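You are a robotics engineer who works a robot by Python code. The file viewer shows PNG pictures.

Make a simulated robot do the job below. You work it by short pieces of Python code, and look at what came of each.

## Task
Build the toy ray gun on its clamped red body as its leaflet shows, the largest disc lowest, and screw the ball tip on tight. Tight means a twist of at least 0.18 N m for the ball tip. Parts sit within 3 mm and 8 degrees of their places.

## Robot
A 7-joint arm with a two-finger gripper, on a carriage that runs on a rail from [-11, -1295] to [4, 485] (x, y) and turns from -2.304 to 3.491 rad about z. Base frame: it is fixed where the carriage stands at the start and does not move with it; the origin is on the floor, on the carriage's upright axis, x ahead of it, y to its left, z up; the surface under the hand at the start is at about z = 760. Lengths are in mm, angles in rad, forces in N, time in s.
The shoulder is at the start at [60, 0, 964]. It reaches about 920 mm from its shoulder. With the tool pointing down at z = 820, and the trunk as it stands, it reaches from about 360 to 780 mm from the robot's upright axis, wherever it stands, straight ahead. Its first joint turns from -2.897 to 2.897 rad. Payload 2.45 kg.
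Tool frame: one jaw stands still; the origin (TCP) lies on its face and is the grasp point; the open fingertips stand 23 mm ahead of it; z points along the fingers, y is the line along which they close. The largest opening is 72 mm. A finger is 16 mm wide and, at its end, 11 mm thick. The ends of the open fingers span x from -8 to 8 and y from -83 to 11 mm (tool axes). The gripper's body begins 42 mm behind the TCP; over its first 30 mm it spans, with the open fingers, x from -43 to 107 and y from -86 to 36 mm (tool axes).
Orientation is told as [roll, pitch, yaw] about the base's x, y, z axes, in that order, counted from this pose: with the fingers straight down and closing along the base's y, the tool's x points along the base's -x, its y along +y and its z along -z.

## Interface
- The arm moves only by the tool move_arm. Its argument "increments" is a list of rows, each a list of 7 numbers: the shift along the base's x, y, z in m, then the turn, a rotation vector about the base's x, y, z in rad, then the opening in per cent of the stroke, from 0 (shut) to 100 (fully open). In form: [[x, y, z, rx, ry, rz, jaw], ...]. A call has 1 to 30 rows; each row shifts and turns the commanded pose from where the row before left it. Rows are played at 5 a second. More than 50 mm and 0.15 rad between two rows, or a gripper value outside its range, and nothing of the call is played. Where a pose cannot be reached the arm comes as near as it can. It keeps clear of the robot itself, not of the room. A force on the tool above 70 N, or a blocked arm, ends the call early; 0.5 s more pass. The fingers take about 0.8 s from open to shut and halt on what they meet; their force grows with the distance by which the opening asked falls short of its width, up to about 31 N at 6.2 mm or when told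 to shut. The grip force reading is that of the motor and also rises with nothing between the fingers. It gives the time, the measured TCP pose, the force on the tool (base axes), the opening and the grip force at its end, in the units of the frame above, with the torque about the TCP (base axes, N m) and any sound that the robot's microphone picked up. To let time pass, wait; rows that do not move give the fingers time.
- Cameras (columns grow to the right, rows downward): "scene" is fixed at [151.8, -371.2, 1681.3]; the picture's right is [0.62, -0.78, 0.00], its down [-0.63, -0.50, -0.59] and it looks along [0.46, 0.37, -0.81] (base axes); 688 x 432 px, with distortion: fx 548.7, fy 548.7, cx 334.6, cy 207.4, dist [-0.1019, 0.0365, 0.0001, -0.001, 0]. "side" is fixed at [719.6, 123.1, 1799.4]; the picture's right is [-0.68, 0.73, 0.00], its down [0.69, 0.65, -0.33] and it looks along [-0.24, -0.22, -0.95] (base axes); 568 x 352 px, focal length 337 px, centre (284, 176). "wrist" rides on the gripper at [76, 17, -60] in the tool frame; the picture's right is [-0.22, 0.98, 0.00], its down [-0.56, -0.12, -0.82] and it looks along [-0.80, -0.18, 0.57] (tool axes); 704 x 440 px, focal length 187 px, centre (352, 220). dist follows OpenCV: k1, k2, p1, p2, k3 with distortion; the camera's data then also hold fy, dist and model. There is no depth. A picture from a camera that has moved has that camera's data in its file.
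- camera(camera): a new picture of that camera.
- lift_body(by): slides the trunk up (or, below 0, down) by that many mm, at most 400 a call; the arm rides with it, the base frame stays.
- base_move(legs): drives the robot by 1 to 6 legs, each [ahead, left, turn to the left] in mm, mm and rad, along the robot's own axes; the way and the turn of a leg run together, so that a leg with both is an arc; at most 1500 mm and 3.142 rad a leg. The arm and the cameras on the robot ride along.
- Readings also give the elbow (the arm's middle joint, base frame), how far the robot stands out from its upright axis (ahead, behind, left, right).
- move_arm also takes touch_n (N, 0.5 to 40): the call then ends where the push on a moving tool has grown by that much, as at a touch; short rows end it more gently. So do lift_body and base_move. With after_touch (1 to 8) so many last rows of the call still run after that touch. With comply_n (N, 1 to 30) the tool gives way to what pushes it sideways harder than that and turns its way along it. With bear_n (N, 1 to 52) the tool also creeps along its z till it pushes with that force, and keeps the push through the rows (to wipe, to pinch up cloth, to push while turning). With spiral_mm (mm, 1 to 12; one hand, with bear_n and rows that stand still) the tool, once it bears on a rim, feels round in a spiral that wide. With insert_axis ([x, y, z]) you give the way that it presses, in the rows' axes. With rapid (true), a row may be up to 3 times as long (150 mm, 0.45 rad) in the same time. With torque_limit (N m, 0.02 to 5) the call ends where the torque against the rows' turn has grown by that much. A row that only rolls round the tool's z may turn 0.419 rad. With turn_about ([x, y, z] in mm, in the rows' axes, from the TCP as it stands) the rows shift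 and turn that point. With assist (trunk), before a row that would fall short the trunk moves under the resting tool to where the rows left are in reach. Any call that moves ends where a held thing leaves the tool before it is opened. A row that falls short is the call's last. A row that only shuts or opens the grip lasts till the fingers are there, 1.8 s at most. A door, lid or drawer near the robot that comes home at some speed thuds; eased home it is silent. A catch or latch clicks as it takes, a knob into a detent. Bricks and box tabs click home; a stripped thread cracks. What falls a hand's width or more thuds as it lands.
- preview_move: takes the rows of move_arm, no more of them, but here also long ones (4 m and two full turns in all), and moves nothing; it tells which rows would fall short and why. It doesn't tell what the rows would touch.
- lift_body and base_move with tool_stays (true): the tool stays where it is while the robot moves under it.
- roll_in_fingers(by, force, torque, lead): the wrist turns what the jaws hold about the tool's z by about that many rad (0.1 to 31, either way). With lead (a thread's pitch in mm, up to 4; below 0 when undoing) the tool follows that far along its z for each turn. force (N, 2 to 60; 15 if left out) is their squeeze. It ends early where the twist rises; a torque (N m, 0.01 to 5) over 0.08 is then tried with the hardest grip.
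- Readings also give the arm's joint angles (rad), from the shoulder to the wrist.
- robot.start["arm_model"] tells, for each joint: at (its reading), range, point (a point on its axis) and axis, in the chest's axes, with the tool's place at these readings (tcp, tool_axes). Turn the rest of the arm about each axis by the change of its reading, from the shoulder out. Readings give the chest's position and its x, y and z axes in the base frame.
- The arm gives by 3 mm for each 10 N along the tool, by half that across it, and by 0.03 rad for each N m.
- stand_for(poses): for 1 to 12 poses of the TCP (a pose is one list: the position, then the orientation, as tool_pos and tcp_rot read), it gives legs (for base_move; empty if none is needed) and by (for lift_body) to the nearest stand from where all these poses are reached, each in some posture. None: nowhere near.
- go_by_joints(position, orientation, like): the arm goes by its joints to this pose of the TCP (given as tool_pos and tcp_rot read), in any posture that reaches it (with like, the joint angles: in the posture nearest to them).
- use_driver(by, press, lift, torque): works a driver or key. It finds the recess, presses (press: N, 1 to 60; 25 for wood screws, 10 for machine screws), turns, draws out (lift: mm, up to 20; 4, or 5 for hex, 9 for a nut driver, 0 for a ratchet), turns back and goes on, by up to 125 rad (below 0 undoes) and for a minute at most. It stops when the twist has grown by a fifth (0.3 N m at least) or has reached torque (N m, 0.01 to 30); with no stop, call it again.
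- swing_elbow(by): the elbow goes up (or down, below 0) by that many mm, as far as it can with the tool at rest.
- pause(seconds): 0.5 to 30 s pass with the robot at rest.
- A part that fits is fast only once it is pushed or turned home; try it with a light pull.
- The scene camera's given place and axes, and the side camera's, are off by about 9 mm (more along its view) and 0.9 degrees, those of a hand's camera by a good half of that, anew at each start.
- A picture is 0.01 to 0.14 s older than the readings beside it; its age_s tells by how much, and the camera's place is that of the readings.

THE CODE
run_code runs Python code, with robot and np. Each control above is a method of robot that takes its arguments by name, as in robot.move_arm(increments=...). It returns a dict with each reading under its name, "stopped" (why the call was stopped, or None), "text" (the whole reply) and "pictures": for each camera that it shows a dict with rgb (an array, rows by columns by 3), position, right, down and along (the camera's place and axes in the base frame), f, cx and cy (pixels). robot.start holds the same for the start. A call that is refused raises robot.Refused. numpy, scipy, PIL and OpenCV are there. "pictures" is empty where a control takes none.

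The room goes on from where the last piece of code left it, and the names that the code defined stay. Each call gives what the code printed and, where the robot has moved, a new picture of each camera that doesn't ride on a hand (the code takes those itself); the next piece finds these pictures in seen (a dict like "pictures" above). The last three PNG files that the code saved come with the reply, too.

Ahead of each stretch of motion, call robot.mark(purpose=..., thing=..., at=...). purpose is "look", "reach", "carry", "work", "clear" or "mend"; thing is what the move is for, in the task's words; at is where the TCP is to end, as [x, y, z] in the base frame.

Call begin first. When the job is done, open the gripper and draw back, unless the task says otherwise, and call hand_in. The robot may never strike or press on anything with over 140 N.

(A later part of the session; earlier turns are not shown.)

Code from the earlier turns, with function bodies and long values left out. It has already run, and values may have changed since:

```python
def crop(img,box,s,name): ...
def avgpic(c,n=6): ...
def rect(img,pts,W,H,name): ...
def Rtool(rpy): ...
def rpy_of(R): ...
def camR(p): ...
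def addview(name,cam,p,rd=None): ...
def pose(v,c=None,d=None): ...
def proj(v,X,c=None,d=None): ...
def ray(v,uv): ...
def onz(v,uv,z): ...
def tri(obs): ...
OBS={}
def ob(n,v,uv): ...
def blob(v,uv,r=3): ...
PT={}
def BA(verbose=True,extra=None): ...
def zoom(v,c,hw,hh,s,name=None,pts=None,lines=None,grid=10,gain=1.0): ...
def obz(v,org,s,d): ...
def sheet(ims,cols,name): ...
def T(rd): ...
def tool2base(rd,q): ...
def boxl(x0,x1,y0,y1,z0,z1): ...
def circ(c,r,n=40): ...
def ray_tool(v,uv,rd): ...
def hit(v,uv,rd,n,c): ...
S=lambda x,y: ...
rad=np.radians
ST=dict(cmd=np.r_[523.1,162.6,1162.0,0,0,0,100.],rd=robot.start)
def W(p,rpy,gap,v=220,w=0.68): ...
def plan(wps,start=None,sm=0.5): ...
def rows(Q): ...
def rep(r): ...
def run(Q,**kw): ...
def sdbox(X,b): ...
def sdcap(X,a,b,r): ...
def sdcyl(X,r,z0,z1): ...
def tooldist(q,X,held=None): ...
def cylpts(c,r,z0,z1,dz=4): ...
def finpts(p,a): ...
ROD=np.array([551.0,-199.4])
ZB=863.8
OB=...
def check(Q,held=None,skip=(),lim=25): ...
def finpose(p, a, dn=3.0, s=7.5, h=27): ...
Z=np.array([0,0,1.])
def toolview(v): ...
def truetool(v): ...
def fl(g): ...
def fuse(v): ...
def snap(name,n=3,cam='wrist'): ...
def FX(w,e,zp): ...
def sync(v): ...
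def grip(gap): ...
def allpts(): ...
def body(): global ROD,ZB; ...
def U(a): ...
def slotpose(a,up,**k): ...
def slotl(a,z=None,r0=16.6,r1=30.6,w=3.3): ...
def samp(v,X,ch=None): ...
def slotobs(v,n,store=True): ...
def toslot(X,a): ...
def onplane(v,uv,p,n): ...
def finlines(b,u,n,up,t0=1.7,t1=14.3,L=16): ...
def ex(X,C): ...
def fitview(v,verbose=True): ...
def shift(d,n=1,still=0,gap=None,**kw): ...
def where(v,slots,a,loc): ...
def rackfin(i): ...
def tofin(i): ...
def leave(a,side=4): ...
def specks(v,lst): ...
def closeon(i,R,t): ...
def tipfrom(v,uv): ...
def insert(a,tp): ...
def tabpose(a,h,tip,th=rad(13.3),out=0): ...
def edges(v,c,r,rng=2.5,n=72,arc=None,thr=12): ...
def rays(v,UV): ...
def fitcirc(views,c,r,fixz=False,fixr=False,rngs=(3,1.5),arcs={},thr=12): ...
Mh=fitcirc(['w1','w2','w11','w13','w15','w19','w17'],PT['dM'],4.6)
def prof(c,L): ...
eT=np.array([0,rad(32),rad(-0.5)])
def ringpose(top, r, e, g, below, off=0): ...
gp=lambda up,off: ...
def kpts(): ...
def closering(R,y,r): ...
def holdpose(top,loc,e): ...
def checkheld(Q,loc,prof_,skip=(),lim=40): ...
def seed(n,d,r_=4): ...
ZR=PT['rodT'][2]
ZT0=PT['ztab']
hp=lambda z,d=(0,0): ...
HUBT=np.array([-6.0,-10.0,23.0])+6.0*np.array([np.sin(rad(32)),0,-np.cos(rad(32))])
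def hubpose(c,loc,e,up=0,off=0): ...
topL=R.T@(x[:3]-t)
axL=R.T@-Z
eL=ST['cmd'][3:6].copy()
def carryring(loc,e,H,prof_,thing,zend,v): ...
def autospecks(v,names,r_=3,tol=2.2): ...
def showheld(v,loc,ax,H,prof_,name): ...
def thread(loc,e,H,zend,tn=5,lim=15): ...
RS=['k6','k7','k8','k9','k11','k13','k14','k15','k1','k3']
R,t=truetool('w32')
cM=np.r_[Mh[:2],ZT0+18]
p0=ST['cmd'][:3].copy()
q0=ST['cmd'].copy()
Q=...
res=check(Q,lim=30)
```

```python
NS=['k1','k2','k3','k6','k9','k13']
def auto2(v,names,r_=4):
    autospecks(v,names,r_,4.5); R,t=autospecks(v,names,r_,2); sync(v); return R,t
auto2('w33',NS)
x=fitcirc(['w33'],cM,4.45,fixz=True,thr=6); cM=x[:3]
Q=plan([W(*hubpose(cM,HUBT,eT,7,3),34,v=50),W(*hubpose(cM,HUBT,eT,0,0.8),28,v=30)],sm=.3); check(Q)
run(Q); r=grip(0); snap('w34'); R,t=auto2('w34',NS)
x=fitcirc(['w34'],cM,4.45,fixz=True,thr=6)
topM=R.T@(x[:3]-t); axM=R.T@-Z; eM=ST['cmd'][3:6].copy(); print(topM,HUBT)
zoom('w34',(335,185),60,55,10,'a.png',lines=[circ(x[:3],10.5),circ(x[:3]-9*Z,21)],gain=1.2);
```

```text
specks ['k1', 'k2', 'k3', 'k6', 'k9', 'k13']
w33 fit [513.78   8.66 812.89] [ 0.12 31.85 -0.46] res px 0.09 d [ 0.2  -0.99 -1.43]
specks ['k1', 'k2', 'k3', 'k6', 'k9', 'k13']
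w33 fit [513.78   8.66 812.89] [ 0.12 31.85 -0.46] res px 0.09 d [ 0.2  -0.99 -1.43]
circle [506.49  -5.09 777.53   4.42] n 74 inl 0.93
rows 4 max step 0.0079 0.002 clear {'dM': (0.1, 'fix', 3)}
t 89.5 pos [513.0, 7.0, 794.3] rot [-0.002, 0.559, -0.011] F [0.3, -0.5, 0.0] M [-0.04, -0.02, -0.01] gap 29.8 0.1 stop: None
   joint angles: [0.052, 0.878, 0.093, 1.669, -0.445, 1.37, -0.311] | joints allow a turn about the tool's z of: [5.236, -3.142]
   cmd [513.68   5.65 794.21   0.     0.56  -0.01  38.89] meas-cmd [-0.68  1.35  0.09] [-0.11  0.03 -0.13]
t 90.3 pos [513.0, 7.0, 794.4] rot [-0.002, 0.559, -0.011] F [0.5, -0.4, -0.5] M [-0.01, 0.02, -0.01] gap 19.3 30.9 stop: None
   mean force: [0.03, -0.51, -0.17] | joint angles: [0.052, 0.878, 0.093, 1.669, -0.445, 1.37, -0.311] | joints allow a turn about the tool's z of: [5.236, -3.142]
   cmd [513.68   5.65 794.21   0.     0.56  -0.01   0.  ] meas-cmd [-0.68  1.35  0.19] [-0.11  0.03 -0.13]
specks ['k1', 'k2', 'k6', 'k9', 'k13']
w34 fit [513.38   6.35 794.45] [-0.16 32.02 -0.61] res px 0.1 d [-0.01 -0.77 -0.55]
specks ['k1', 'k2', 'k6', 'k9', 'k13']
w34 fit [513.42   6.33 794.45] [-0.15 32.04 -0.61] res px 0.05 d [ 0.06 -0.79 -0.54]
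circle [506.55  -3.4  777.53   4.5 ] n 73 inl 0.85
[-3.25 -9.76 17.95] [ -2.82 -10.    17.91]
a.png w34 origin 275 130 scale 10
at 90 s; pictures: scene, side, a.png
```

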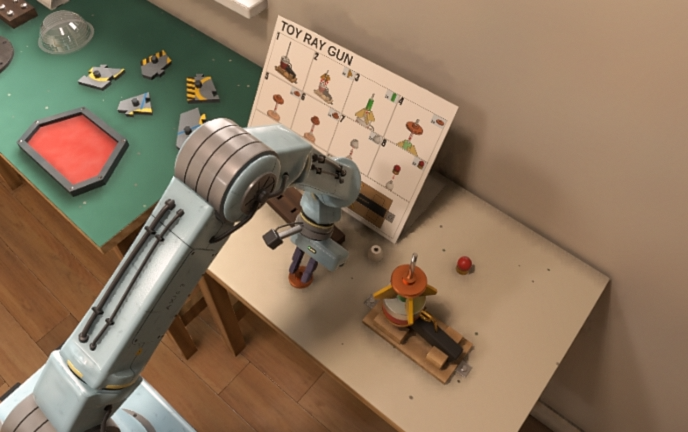

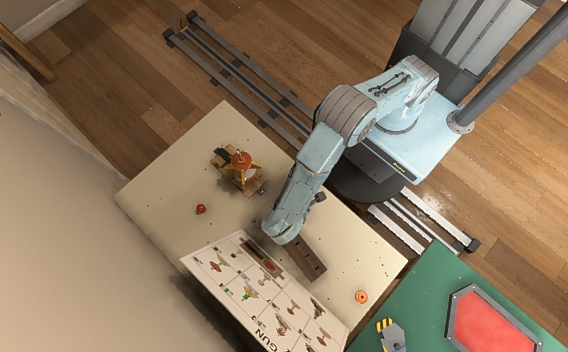

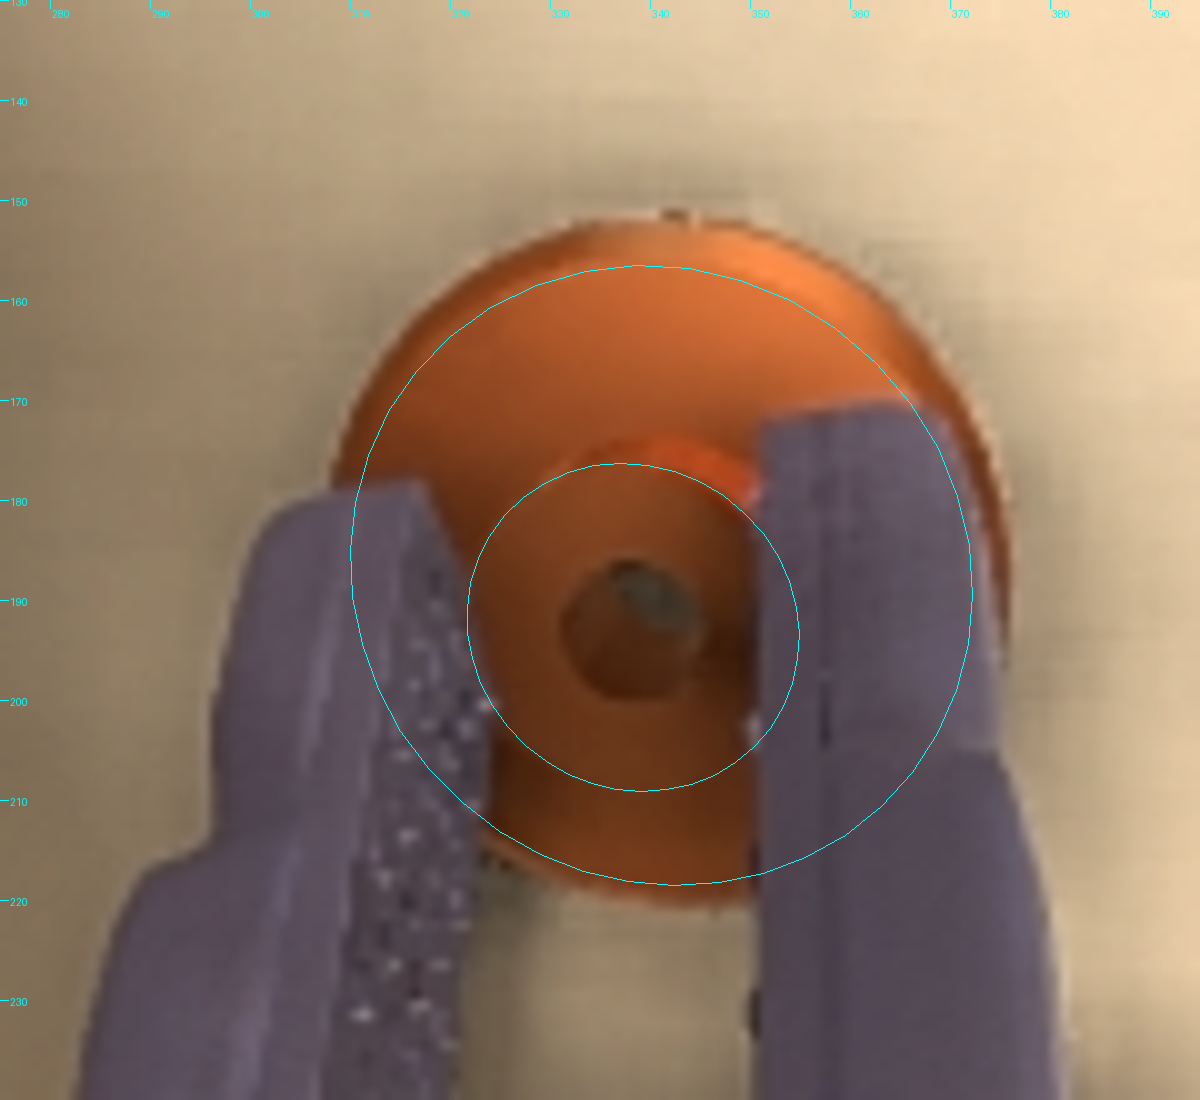

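```python
OB.pop('dM'); eM[0]=0; axM=Rtool(eM).T@-Z
carryring(topM,eM,18,[(10.5,0,9),(24,9,18)],'middle disc',ZB+84,'w35')
HS=['k1','k3','k5','k6','k7','k8','k9','k10','k11','k13','k14','k15']
auto2('w35',HS,3)
showheld('w35',topM,axM,18,[(4.45,0),(10.5,0),(21,9)],'a.png')
```

```text
rows 13 max step 0.0444 0.0 clear {'rack': (27.4, 'blk', 0), 'rod': (19.9, 'mov', 12)}
held {'rack': (35.3, 2), 'rod': (8.7, 12)}
t 93.3 pos [561.9, -190.3, 1039.9] rot [-0.002, 0.559, -0.011] F [-0.2, 0.1, -0.4] M [-0.01, -0.03, 0.0] gap 19.3 30.5 stop: None
   joint angles: [0.295, 0.749, -0.028, 1.066, -1.037, 2.365, -1.199] | joints allow a turn about the tool's z of: [5.236, -1.92]
   cmd [ 560.33 -189.85 1040.33    0.      0.56   -0.01    0.  ] meas-cmd [ 1.57 -0.45 -0.43] [-0.11 -0.02 -0.02]
specks ['k1', 'k3', 'k5', 'k6', 'k7', 'k8', 'k9', 'k10', 'k11', 'k13', 'k14', 'k15']
w35 fit [ 561.52 -190.27 1040.23] [-0.15 32.1  -0.63] res px 0.11 d [-0.34 -0.34  0.58]
specks ['k1', 'k3', 'k5', 'k6', 'k7', 'k8', 'k9', 'k10', 'k11', 'k13', 'k14', 'k15']
w35 fit [ 561.52 -190.27 1040.23] [-0.15 32.1  -0.63] res px 0.11 d [-0.34 -0.34  0.58]
top [ 1.19 -0.47 23.93] bottom [ 1.17 -0.51  5.93]
a.png w35 origin 279 125 scale 10
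at 93 s; pictures: scene, side, a.png
```

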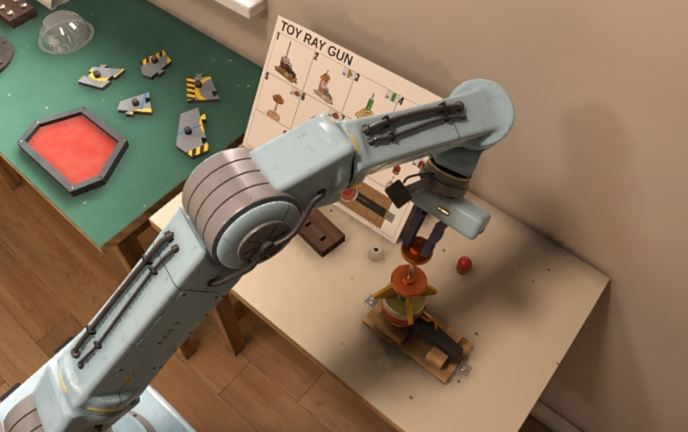

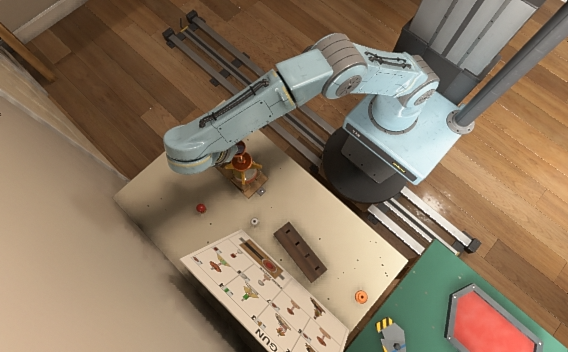

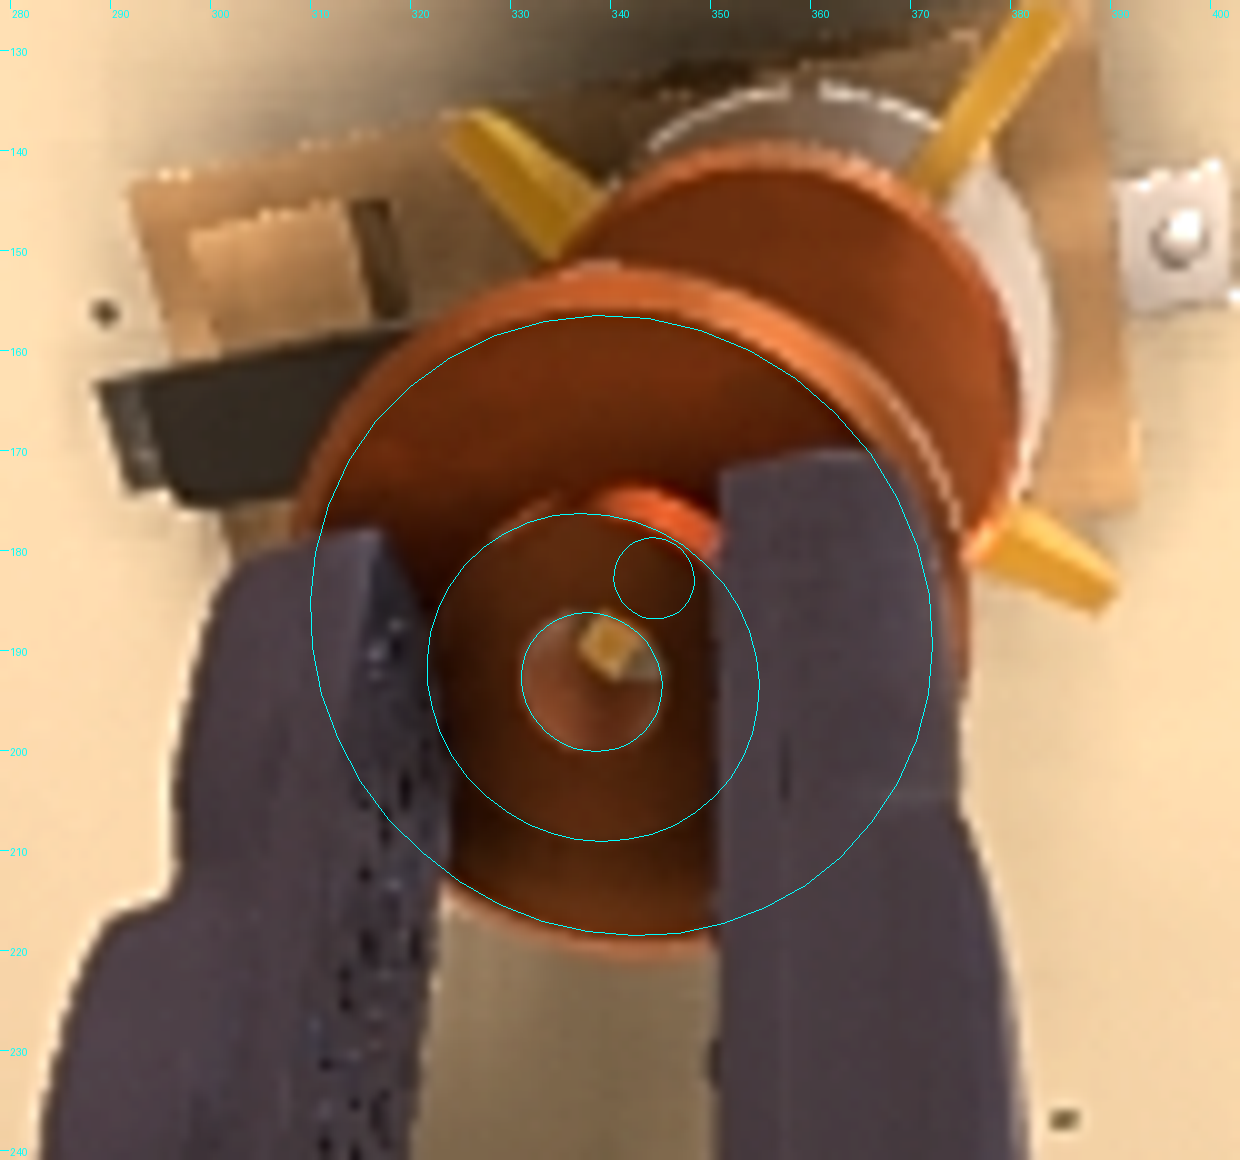

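```python
r=thread(topM,eM,18,ZB+84); qc=ST['cmd'].copy(); snap('w36')
R,t=auto2('w36',RS,3); print('hub top',R@topM+t-[*ROD,ZB])
showheld('w36',topM,axM,18,[(4.45,0),(10.5,0),(21,9)],'a.png')
Sh=fitcirc(['w24','w25','w29','w30','w26','w13'],np.r_[PT['dS'][:2],ZT0+18],4.45,rngs=(3,2,1.5))
```

```text
rows 17 max step 0.0049 0.002 clear {'rod': (5.6, 'fix', 16), 'stack': (9.3, 'fix', 16)}
t 97.5 pos [560.1, -189.2, 965.4] rot [-0.002, 0.559, -0.011] F [1.1, 0.2, 0.6] M [-0.01, -0.01, 0.01] gap 19.3 30.8 stop: stopped in row 17: the force on the tool changed by as much as was asked; the commanded pose now lies on the row's line, as far along as the tool got
   joint angles: [0.311, 0.792, 0.003, 1.213, -0.855, 2.061, -0.963] | joints allow a turn about the tool's z of: [5.411, -2.269] | stopped in row 17: the force on the tool changed by as much as was asked; the commanded pose now lies on the row's line, as far along as the tool got
   cmd [ 560.1  -189.2   965.4    -0.      0.56   -0.01    0.  ] meas-cmd [0. 0. 0.] [0. 0. 0.]
specks ['k1', 'k6', 'k7', 'k8', 'k9', 'k11', 'k13', 'k14', 'k15']
w36 fit [ 559.9  -189.56  965.62] [-0.17 32.07 -0.63] res px 0.13 d [-0.47 -0.36 -0.35]
specks ['k1', 'k6', 'k7', 'k8', 'k9', 'k11', 'k13', 'k14', 'k15']
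w36 fit [ 559.92 -189.53  965.61] [-0.17 32.07 -0.63] res px 0.11 d [-0.44 -0.31 -0.36]
hub top [-0.41  0.27 84.01]
top [ -0.41   0.27 -50.69] bottom [ -0.42   0.22 -68.69]
a.png w36 origin 279 125 scale 10
circle [584.5  292.65 777.43   4.12] n 416 inl 0.96
at 97 s; pictures: scene, side, a.png
```

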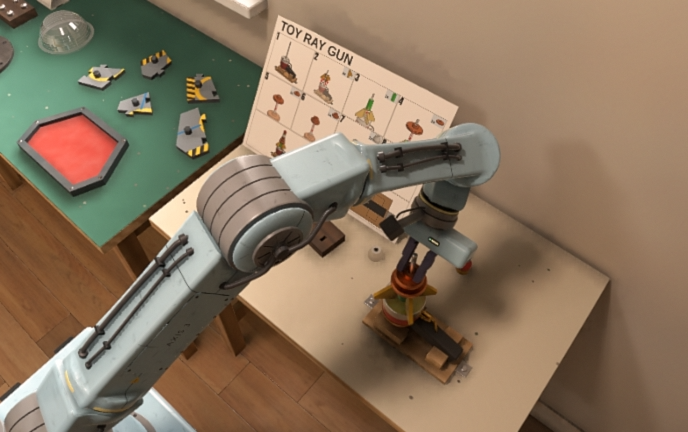

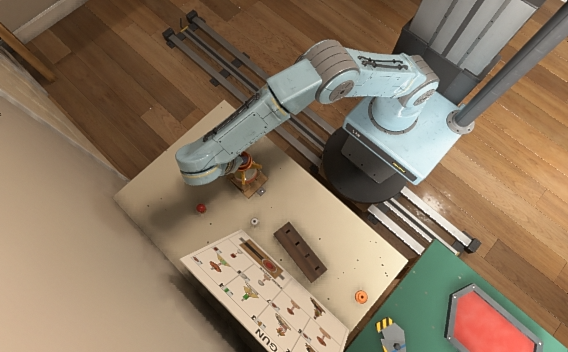

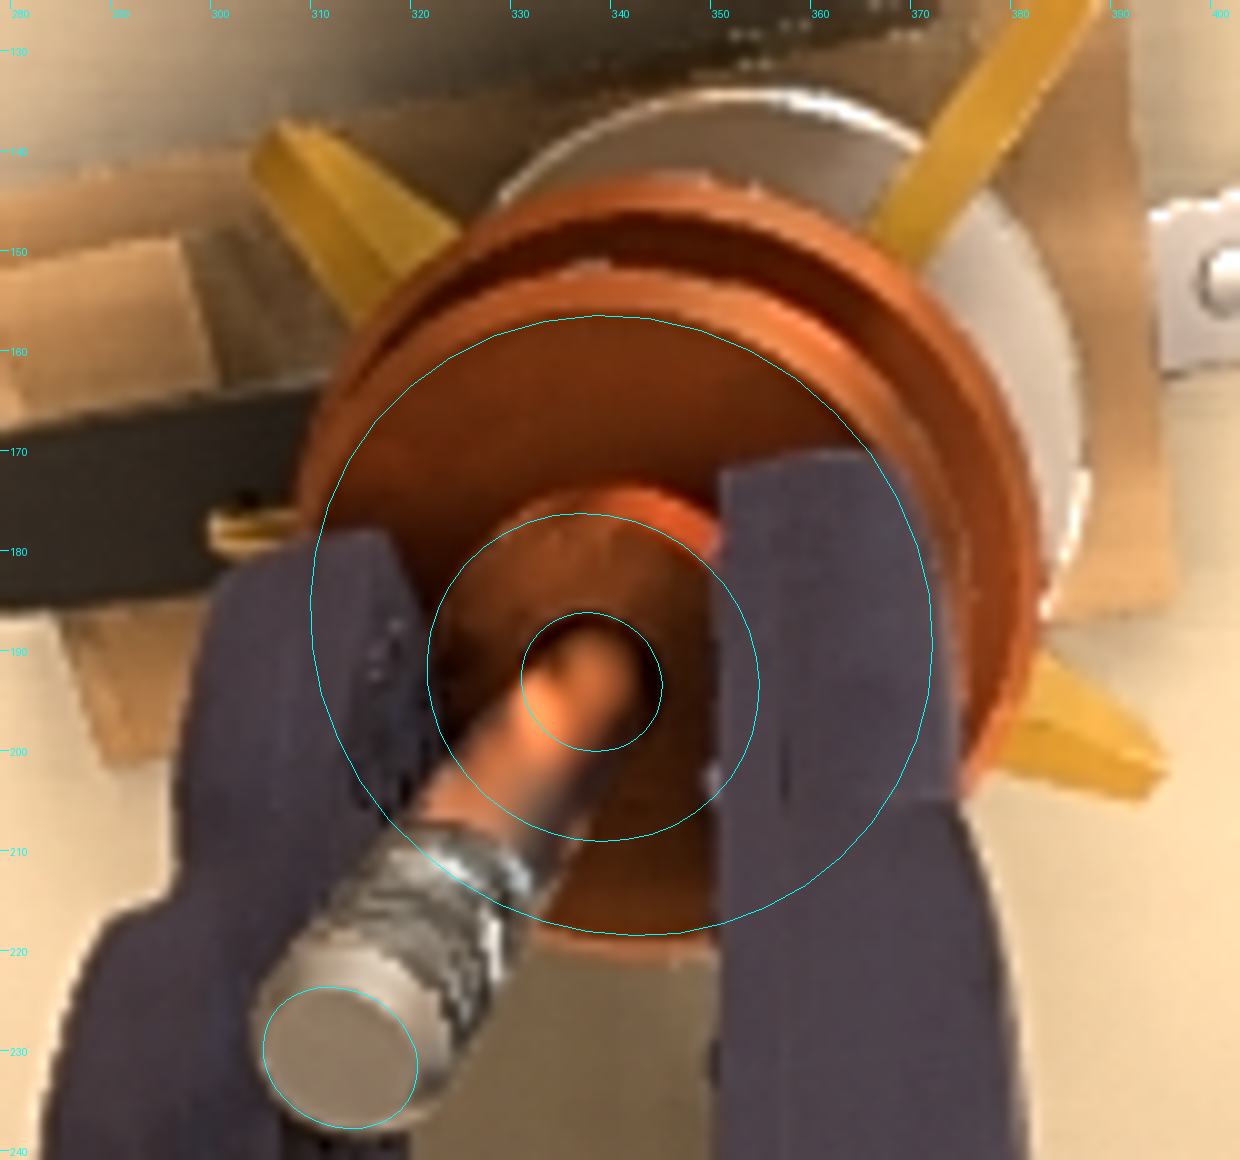

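```python
OB['stack']=np.vstack([OB['stack'],cylpts(ROD,24,ZB+66,ZB+75),cylpts(ROD,10.5,ZB+75,ZB+84)])
cS=np.r_[Sh[:2],ZT0+18]; OB['dS']=np.vstack([cylpts(cS,19,760,768.6),cylpts(cS,10.5,768,777.6)])
eV=np.array([0,0,0.]); HUBV=np.array([0,-9.8,16.0])
p0=ST['cmd'][:3].copy(); q0=ST['cmd'].copy(); q0[6]=36/.72
Q=plan([W(p0+[2,3,4],eT,36,v=30),W(p0+[12,6,14],eT,36,v=80),W(p0+[38,10,24],eT,36,v=130),W(p0+[38,72,14],[0,rad(28),0],36),W(*hubpose(cS,HUBV,eV,60,5),36),W(*hubpose(cS,HUBV,eV,18,4),36,v=130)],start=q0,sm=.4)
res=check(Q,lim=40); assert res['rod'][0]>5
robot.mark(purpose='clear',thing='middle disc',at=[float(x) for x in p0]); grip(36)
robot.mark(purpose='reach',thing='smallest disc',at=[float(x) for x in hubpose(cS,HUBV,eV)[0]])
run(Q); snap('w37')
SS=['k1','k2','k3','k4','k5','k6','k7','k8']
auto2('w37',SS,5)
zoom('w37',(352,220),352,220,2.2,'a.png',pts=kpts(),grid=50);
```

```text
rows 18 max step 0.044 0.049 clear {'rod': (6.0, 'fix', 0), 'pD': (35.7, 'mov', 0), 'pA': (33.2, 'fix', 0), 'pC': (36.3, 'mov', 0), 'pB': (33.8, 'fix', 0), 'stack': (-0.3, 'fix', 0), 'dS': (11.4, 'fix', 17)}
t 98.0 pos [560.0, -189.2, 965.4] rot [-0.002, 0.559, -0.011] F [0.4, -0.4, 0.3] M [0.01, 0.01, -0.03] gap 36.4 0.2 stop: None
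   mean force: [0.3, -0.24, 0.09] | joint angles: [0.311, 0.792, 0.003, 1.213, -0.855, 2.059, -0.963] | joints allow a turn about the tool's z of: [5.411, -2.269]
   cmd [ 559.92 -189.53  965.61   -0.      0.56   -0.01   50.  ] meas-cmd [ 0.08  0.33 -0.21] [ 0.06 -0.05  0.  ]
t 102.1 pos [584.4, 306.2, 812.1] rot [0.004, 0.003, 0.004] F [-0.4, -0.6, 0.4] M [0.04, -0.03, 0.0] gap 36.4 0.1 stop: None
   joint angles: [-0.473, 0.908, 0.094, 1.408, -0.351, 0.972, 0.33] | joints allow a turn about the tool's z of: [4.363, -3.665]
   cmd [584.5  306.45 811.53   0.     0.     0.    50.  ] meas-cmd [-0.1  -0.25  0.57] [0.23 0.17 0.23]
specks ['k2', 'k3', 'k4', 'k5', 'k6']
w37 fit [584.13 307.65 811.62] [0.17 0.29 0.32] res px 0.26 d [-0.42  0.63 -0.59]
specks ['k2', 'k3', 'k4', 'k5', 'k6']
w37 fit [583.96 307.79 811.85] [0.21 0.29 0.38] res px 0.15 d [-0.59  0.65 -0.34]
a.png w37 origin 0 0 scale 2.2
at 102 s; pictures: scene, side, a.png
```

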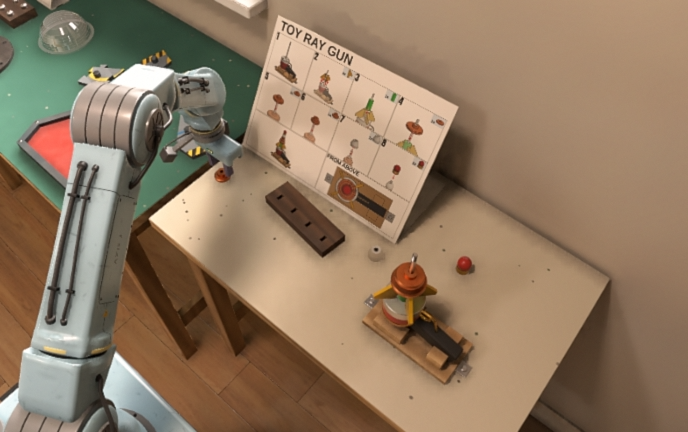

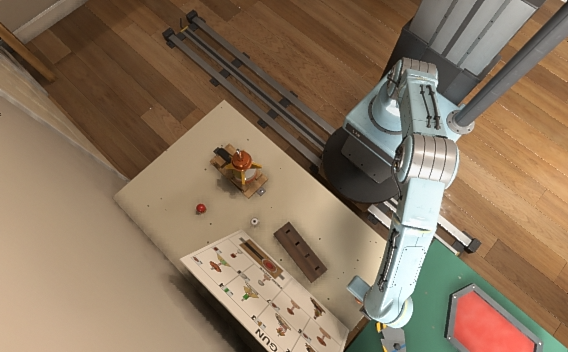

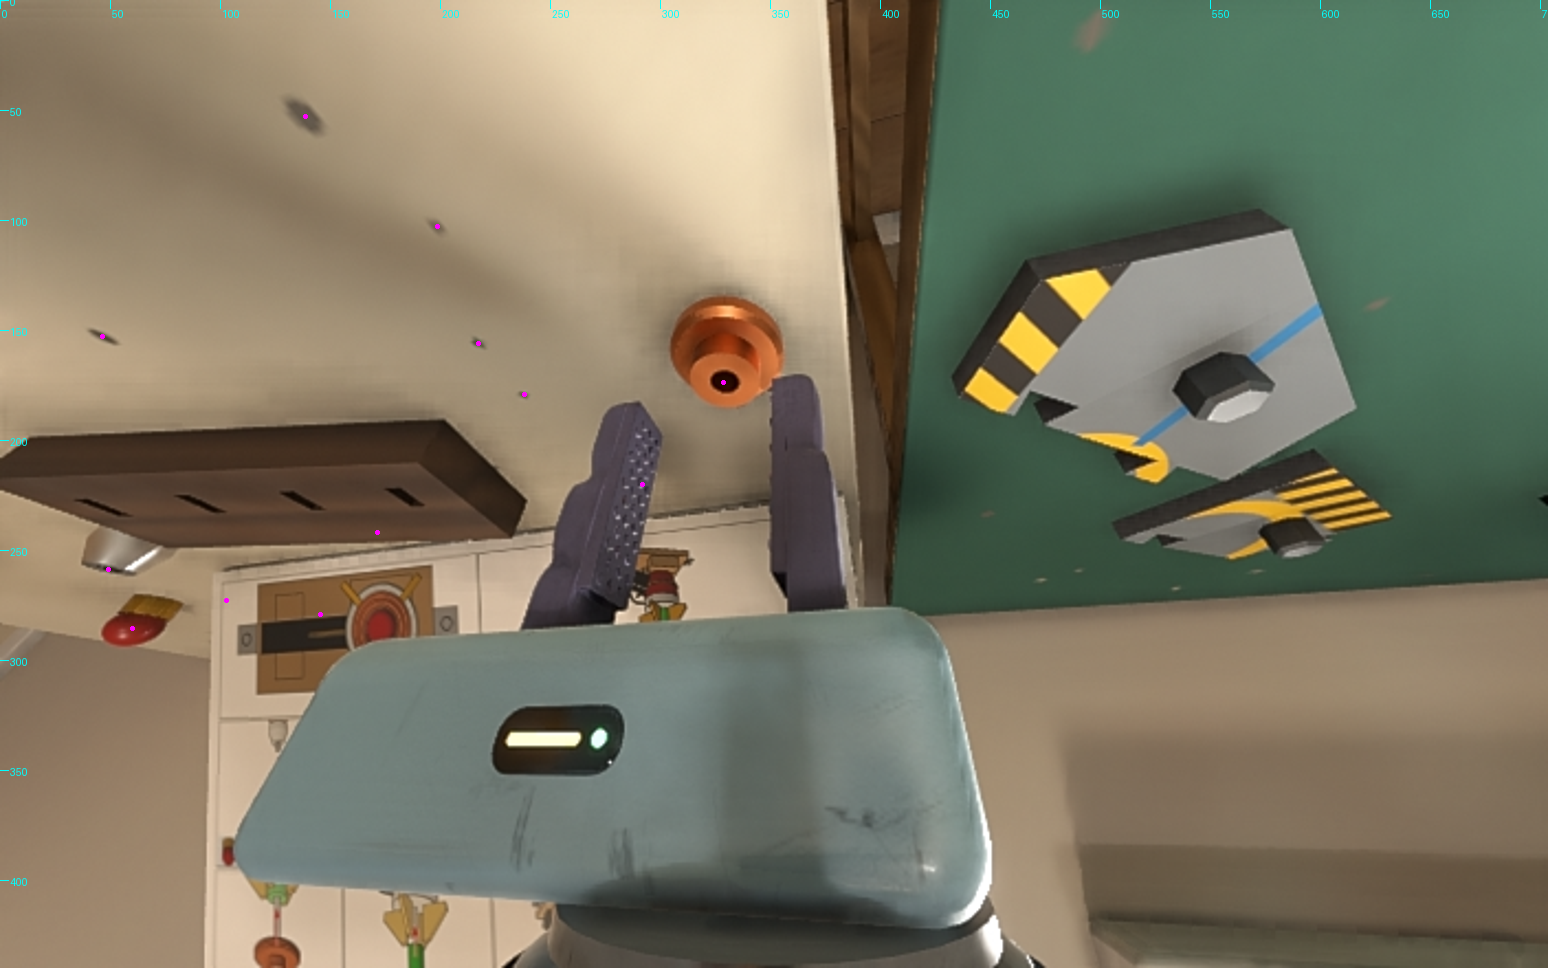

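```python
SP2=[('k2',5),('k3',6),('k4',8),('k5',16),('k6',10)]
specks('w37',SP2); fitview('w37'); sync('w37')
x=fitcirc(['w37'],cS,4.45,fixz=True,thr=6); cS=x[:3]
Q=plan([W(*hubpose(cS,HUBV,eV,8,3),34,v=50),W(*hubpose(cS,HUBV,eV,0,0.8),28,v=30)],sm=.3); check(Q)
run(Q); r=grip(0); snap('w38'); specks('w38',SP2); R,t=fitview('w38'); sync('w38')
x=fitcirc(['w38'],cS,4.45,fixz=True,thr=6)
topS=R.T@(x[:3]-t); eS=ST['cmd'][3:6].copy(); eS[0]=0; axS=Rtool(eS).T@-Z; print(topS,HUBV)
zoom('w38',(335,175),60,55,10,'a.png',lines=[circ(x[:3],10.5),circ(x[:3]-9*Z,16)],gain=1.2);
```

```text
k2 [-0.12  0.05]; k3 [-0.06  0.05]; k4 [-0.17  0.42]; k5 [-0.44 -0.11]; k6 [0.36 0.13]; 
w37 fit [584.06 307.81 811.65] [0.15 0.24 0.29] res px 0.35 d [-0.54  0.85 -0.63]
circle [584.29 292.44 777.53   4.32] n 74 inl 1.0
rows 4 max step 0.0077 0.004 clear {'dS': (-0.1, 'fix', 3)}
t 103.4 pos [584.9, 302.7, 795.6] rot [0.0, -0.005, 0.0] F [0.9, -0.5, -0.2] M [0.02, -0.02, 0.0] gap 29.2 0.1 stop: None
   joint angles: [-0.471, 0.93, 0.086, 1.424, -0.342, 0.918, 0.353] | joints allow a turn about the tool's z of: [4.363, -3.84]
   cmd [584.29 303.04 793.53   0.     0.     0.    38.89] meas-cmd [ 0.61 -0.34  2.07] [ 0.   -0.29  0.  ]
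t 104.1 pos [584.7, 302.6, 795.3] rot [0.0, -0.005, 0.0] F [0.1, 0.5, -0.1] M [0.02, 0.0, 0.01] gap 19.5 30.7 stop: None
   mean force: [-0.05, 0.19, -0.35] | joint angles: [-0.471, 0.93, 0.086, 1.426, -0.342, 0.916, 0.353] | joints allow a turn about the tool's z of: [4.363, -3.84]
   cmd [584.29 303.04 793.53   0.     0.     0.     0.  ] meas-cmd [ 0.41 -0.44  1.77] [ 0.   -0.29  0.  ]
k2 [-0.46  0.44]; k3 [-0.54  0.39]; k4 [-0.62  0.42]; k5 [-1.29  0.35]; k6 [-0.39  0.57]; 
w38 fit [584.74 302.84 793.53] [-0.03 -0.27 -0.02] res px 0.17 d [ 0.16  0.27 -0.4 ]
circle [584.53 292.95 777.53   4.32] n 74 inl 1.0
[ 0.28 -9.88 16.  ] [ 0.  -9.8 16. ]
a.png w38 origin 275 120 scale 10
at 104 s; pictures: scene, side, a.png
```

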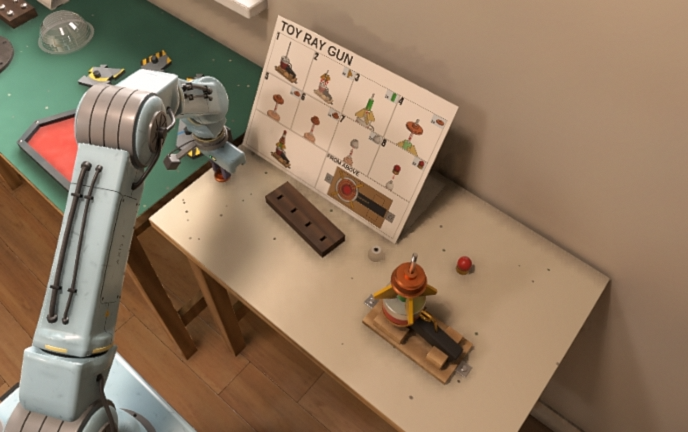

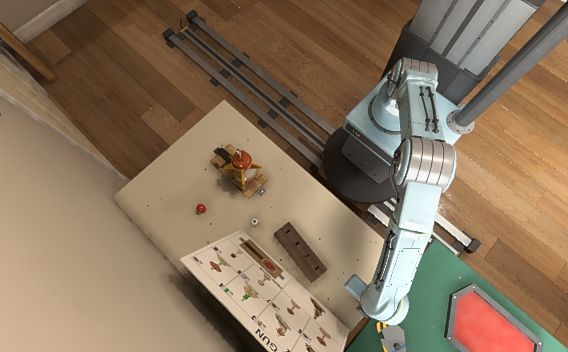

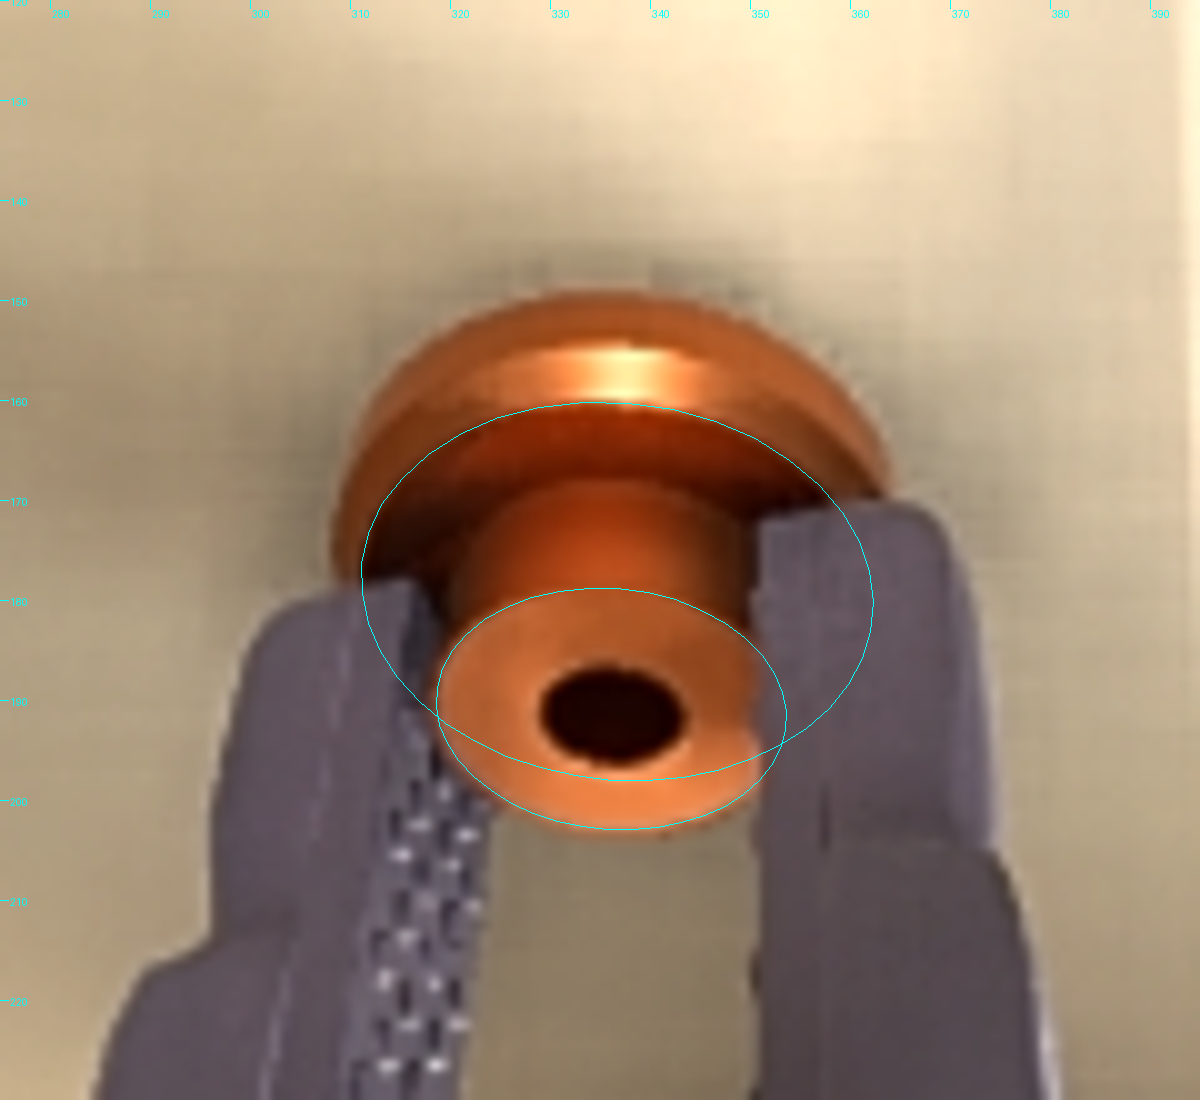

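```python
OB.pop('dS')
carryring(topS,eS,18,[(10.5,0,9),(19,9,18)],'smallest disc',ZB+102,'w39')
HS=['k1','k2','k3','k6','k7','k8','k9','k10','k11','k12','k13','k14','k15']
auto2('w39',HS,4)
showheld('w39',topS,axS,18,[(4.45,0),(10.5,0),(16,9)],'a.png')
```

```text
rows 18 max step 0.0444 0.0 clear {'rod': (19.7, 'mov', 17)}
held {'rod': (8.7, 17)}
t 108.1 pos [555.2, -189.5, 1038.7] rot [0.0, -0.005, 0.0] F [-0.3, 0.0, -0.4] M [0.0, 0.0, 0.04] gap 19.5 30.8 stop: None
   joint angles: [0.401, 0.463, 0.051, 1.508, -0.414, 1.379, -0.74] | joints allow a turn about the tool's z of: [5.585, -2.618]
   cmd [ 553.66 -189.65 1039.39    0.     -0.     -0.      0.  ] meas-cmd [ 1.54  0.15 -0.69] [ 0.   -0.01  0.02]
specks ['k1', 'k7', 'k8', 'k10', 'k11', 'k12', 'k14']
w39 fit [ 554.31 -190.15 1038.66] [-0.01 -0.21 -0.01] res px 0.09 d [-0.26 -0.37 -0.19]
specks ['k1', 'k7', 'k8', 'k10', 'k11', 'k12', 'k14']
w39 fit [ 554.31 -190.15 1038.66] [-0.01 -0.21 -0.01] res px 0.09 d [-0.26 -0.37 -0.19]
top [ 0.64 -0.51 23.27] bottom [ 0.62 -0.51  5.27]
a.png w39 origin 277 123 scale 10
at 108 s; pictures: scene, side, a.png
```

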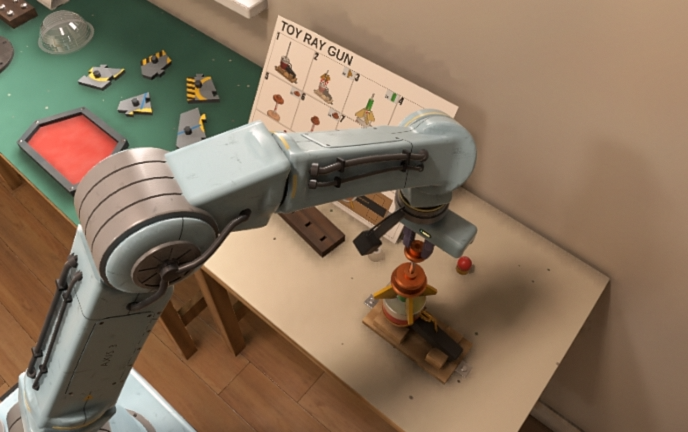

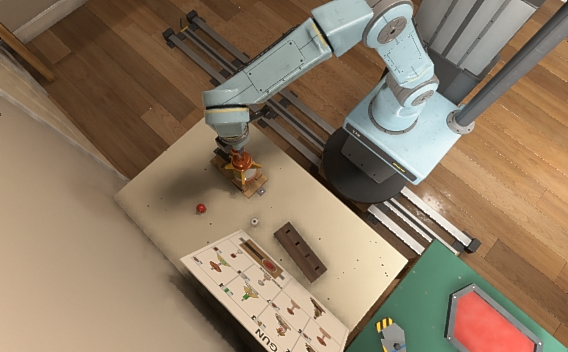

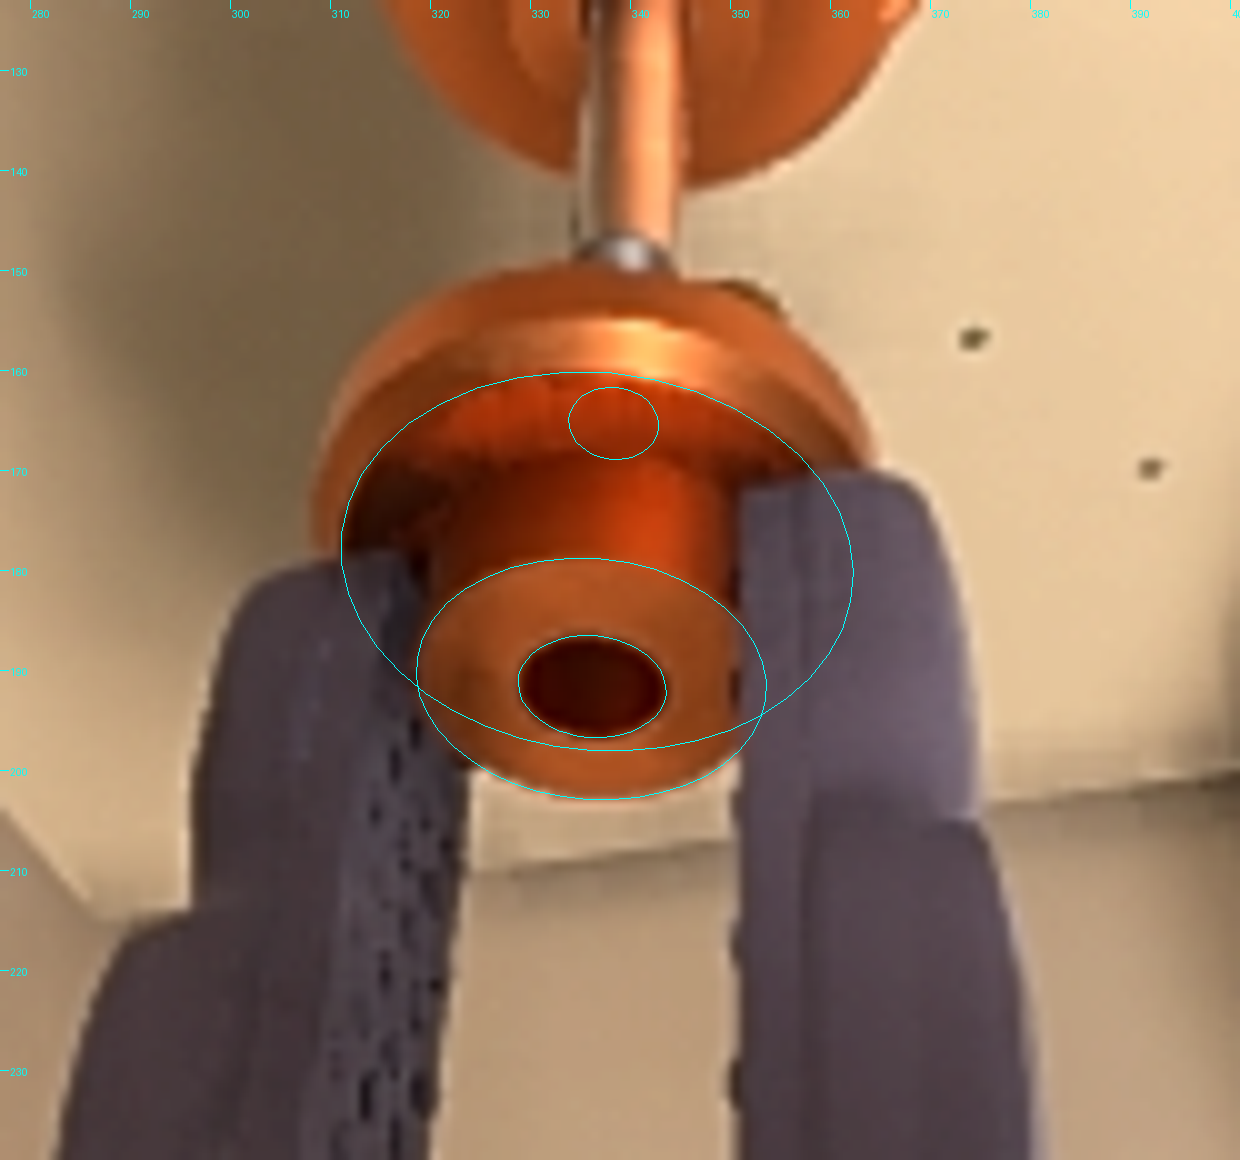

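```python
r=thread(topS,eS,18,ZB+102); qc=ST['cmd'].copy(); snap('w40')
R,t=auto2('w40',HS,4); print('hub top',R@topS+t-[*ROD,ZB])
showheld('w40',topS,axS,18,[(4.45,0),(10.5,0),(16,9)],'a.png')
zoom('w40',(352,220),352,220,2.2,'b.png',pts=kpts(),grid=50)
cC=np.r_[PT['cone'][:2],ZT0+22.1]
pc=prof(cC,[(9.5,22.1),(14,8),(14,0)])
sheet([zoom(v,cC-[0,0,11],33,24,11,gain=1.3,lines=L) for v in('w15','w39') for L in(None,pc)],2,'c.png')
```

```text
rows 13 max step 0.0049 0.001 clear {'rod': (5.7, 'fix', 12), 'stack': (9.0, 'fix', 12)}
t 110.1 pos [553.3, -190.2, 1016.6] rot [0.002, -0.006, 0.001] F [1.5, 1.5, 0.1] M [0.05, -0.07, 0.02] gap 19.5 30.8 stop: stopped in row 7: the force on the tool changed by as much as was asked; the commanded pose now lies on the row's line, as far along as the tool got
   joint angles: [0.405, 0.476, 0.051, 1.555, -0.386, 1.302, -0.716] | joints allow a turn about the tool's z of: [5.585, -2.618] | stopped in row 7: the force on the tool changed by as much as was asked; the commanded pose now lies on the row's line, as far along as the tool got
   cmd [ 553.3  -190.2  1016.6     0.     -0.01    0.      0.  ] meas-cmd [0. 0. 0.] [0. 0. 0.]
specks ['k1', 'k7', 'k8', 'k10', 'k11', 'k12', 'k14']
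w40 fit [ 553.01 -190.31 1016.25] [ 0.05 -0.34  0.  ] res px 0.09 d [ 0.24 -0.04  0.17]
specks ['k1', 'k7', 'k8', 'k10', 'k11', 'k12', 'k14']
w40 fit [ 553.01 -190.31 1016.25] [ 0.05 -0.34  0.  ] res px 0.09 d [ 0.24 -0.04  0.17]
hub top [ -0.63  -0.64 135.55]
top [-0.63 -0.64  0.85] bottom [ -0.61  -0.63 -17.15]
a.png w40 origin 277 123 scale 10
b.png w40 origin 0 0 scale 2.2
None w15 origin 180 210 scale 11
None w15 origin 180 210 scale 11
None w39 origin 395 77 scale 11
None w39 origin 395 77 scale 11
at 110 s; pictures: scene, side, a.png, b.png, c.png
```

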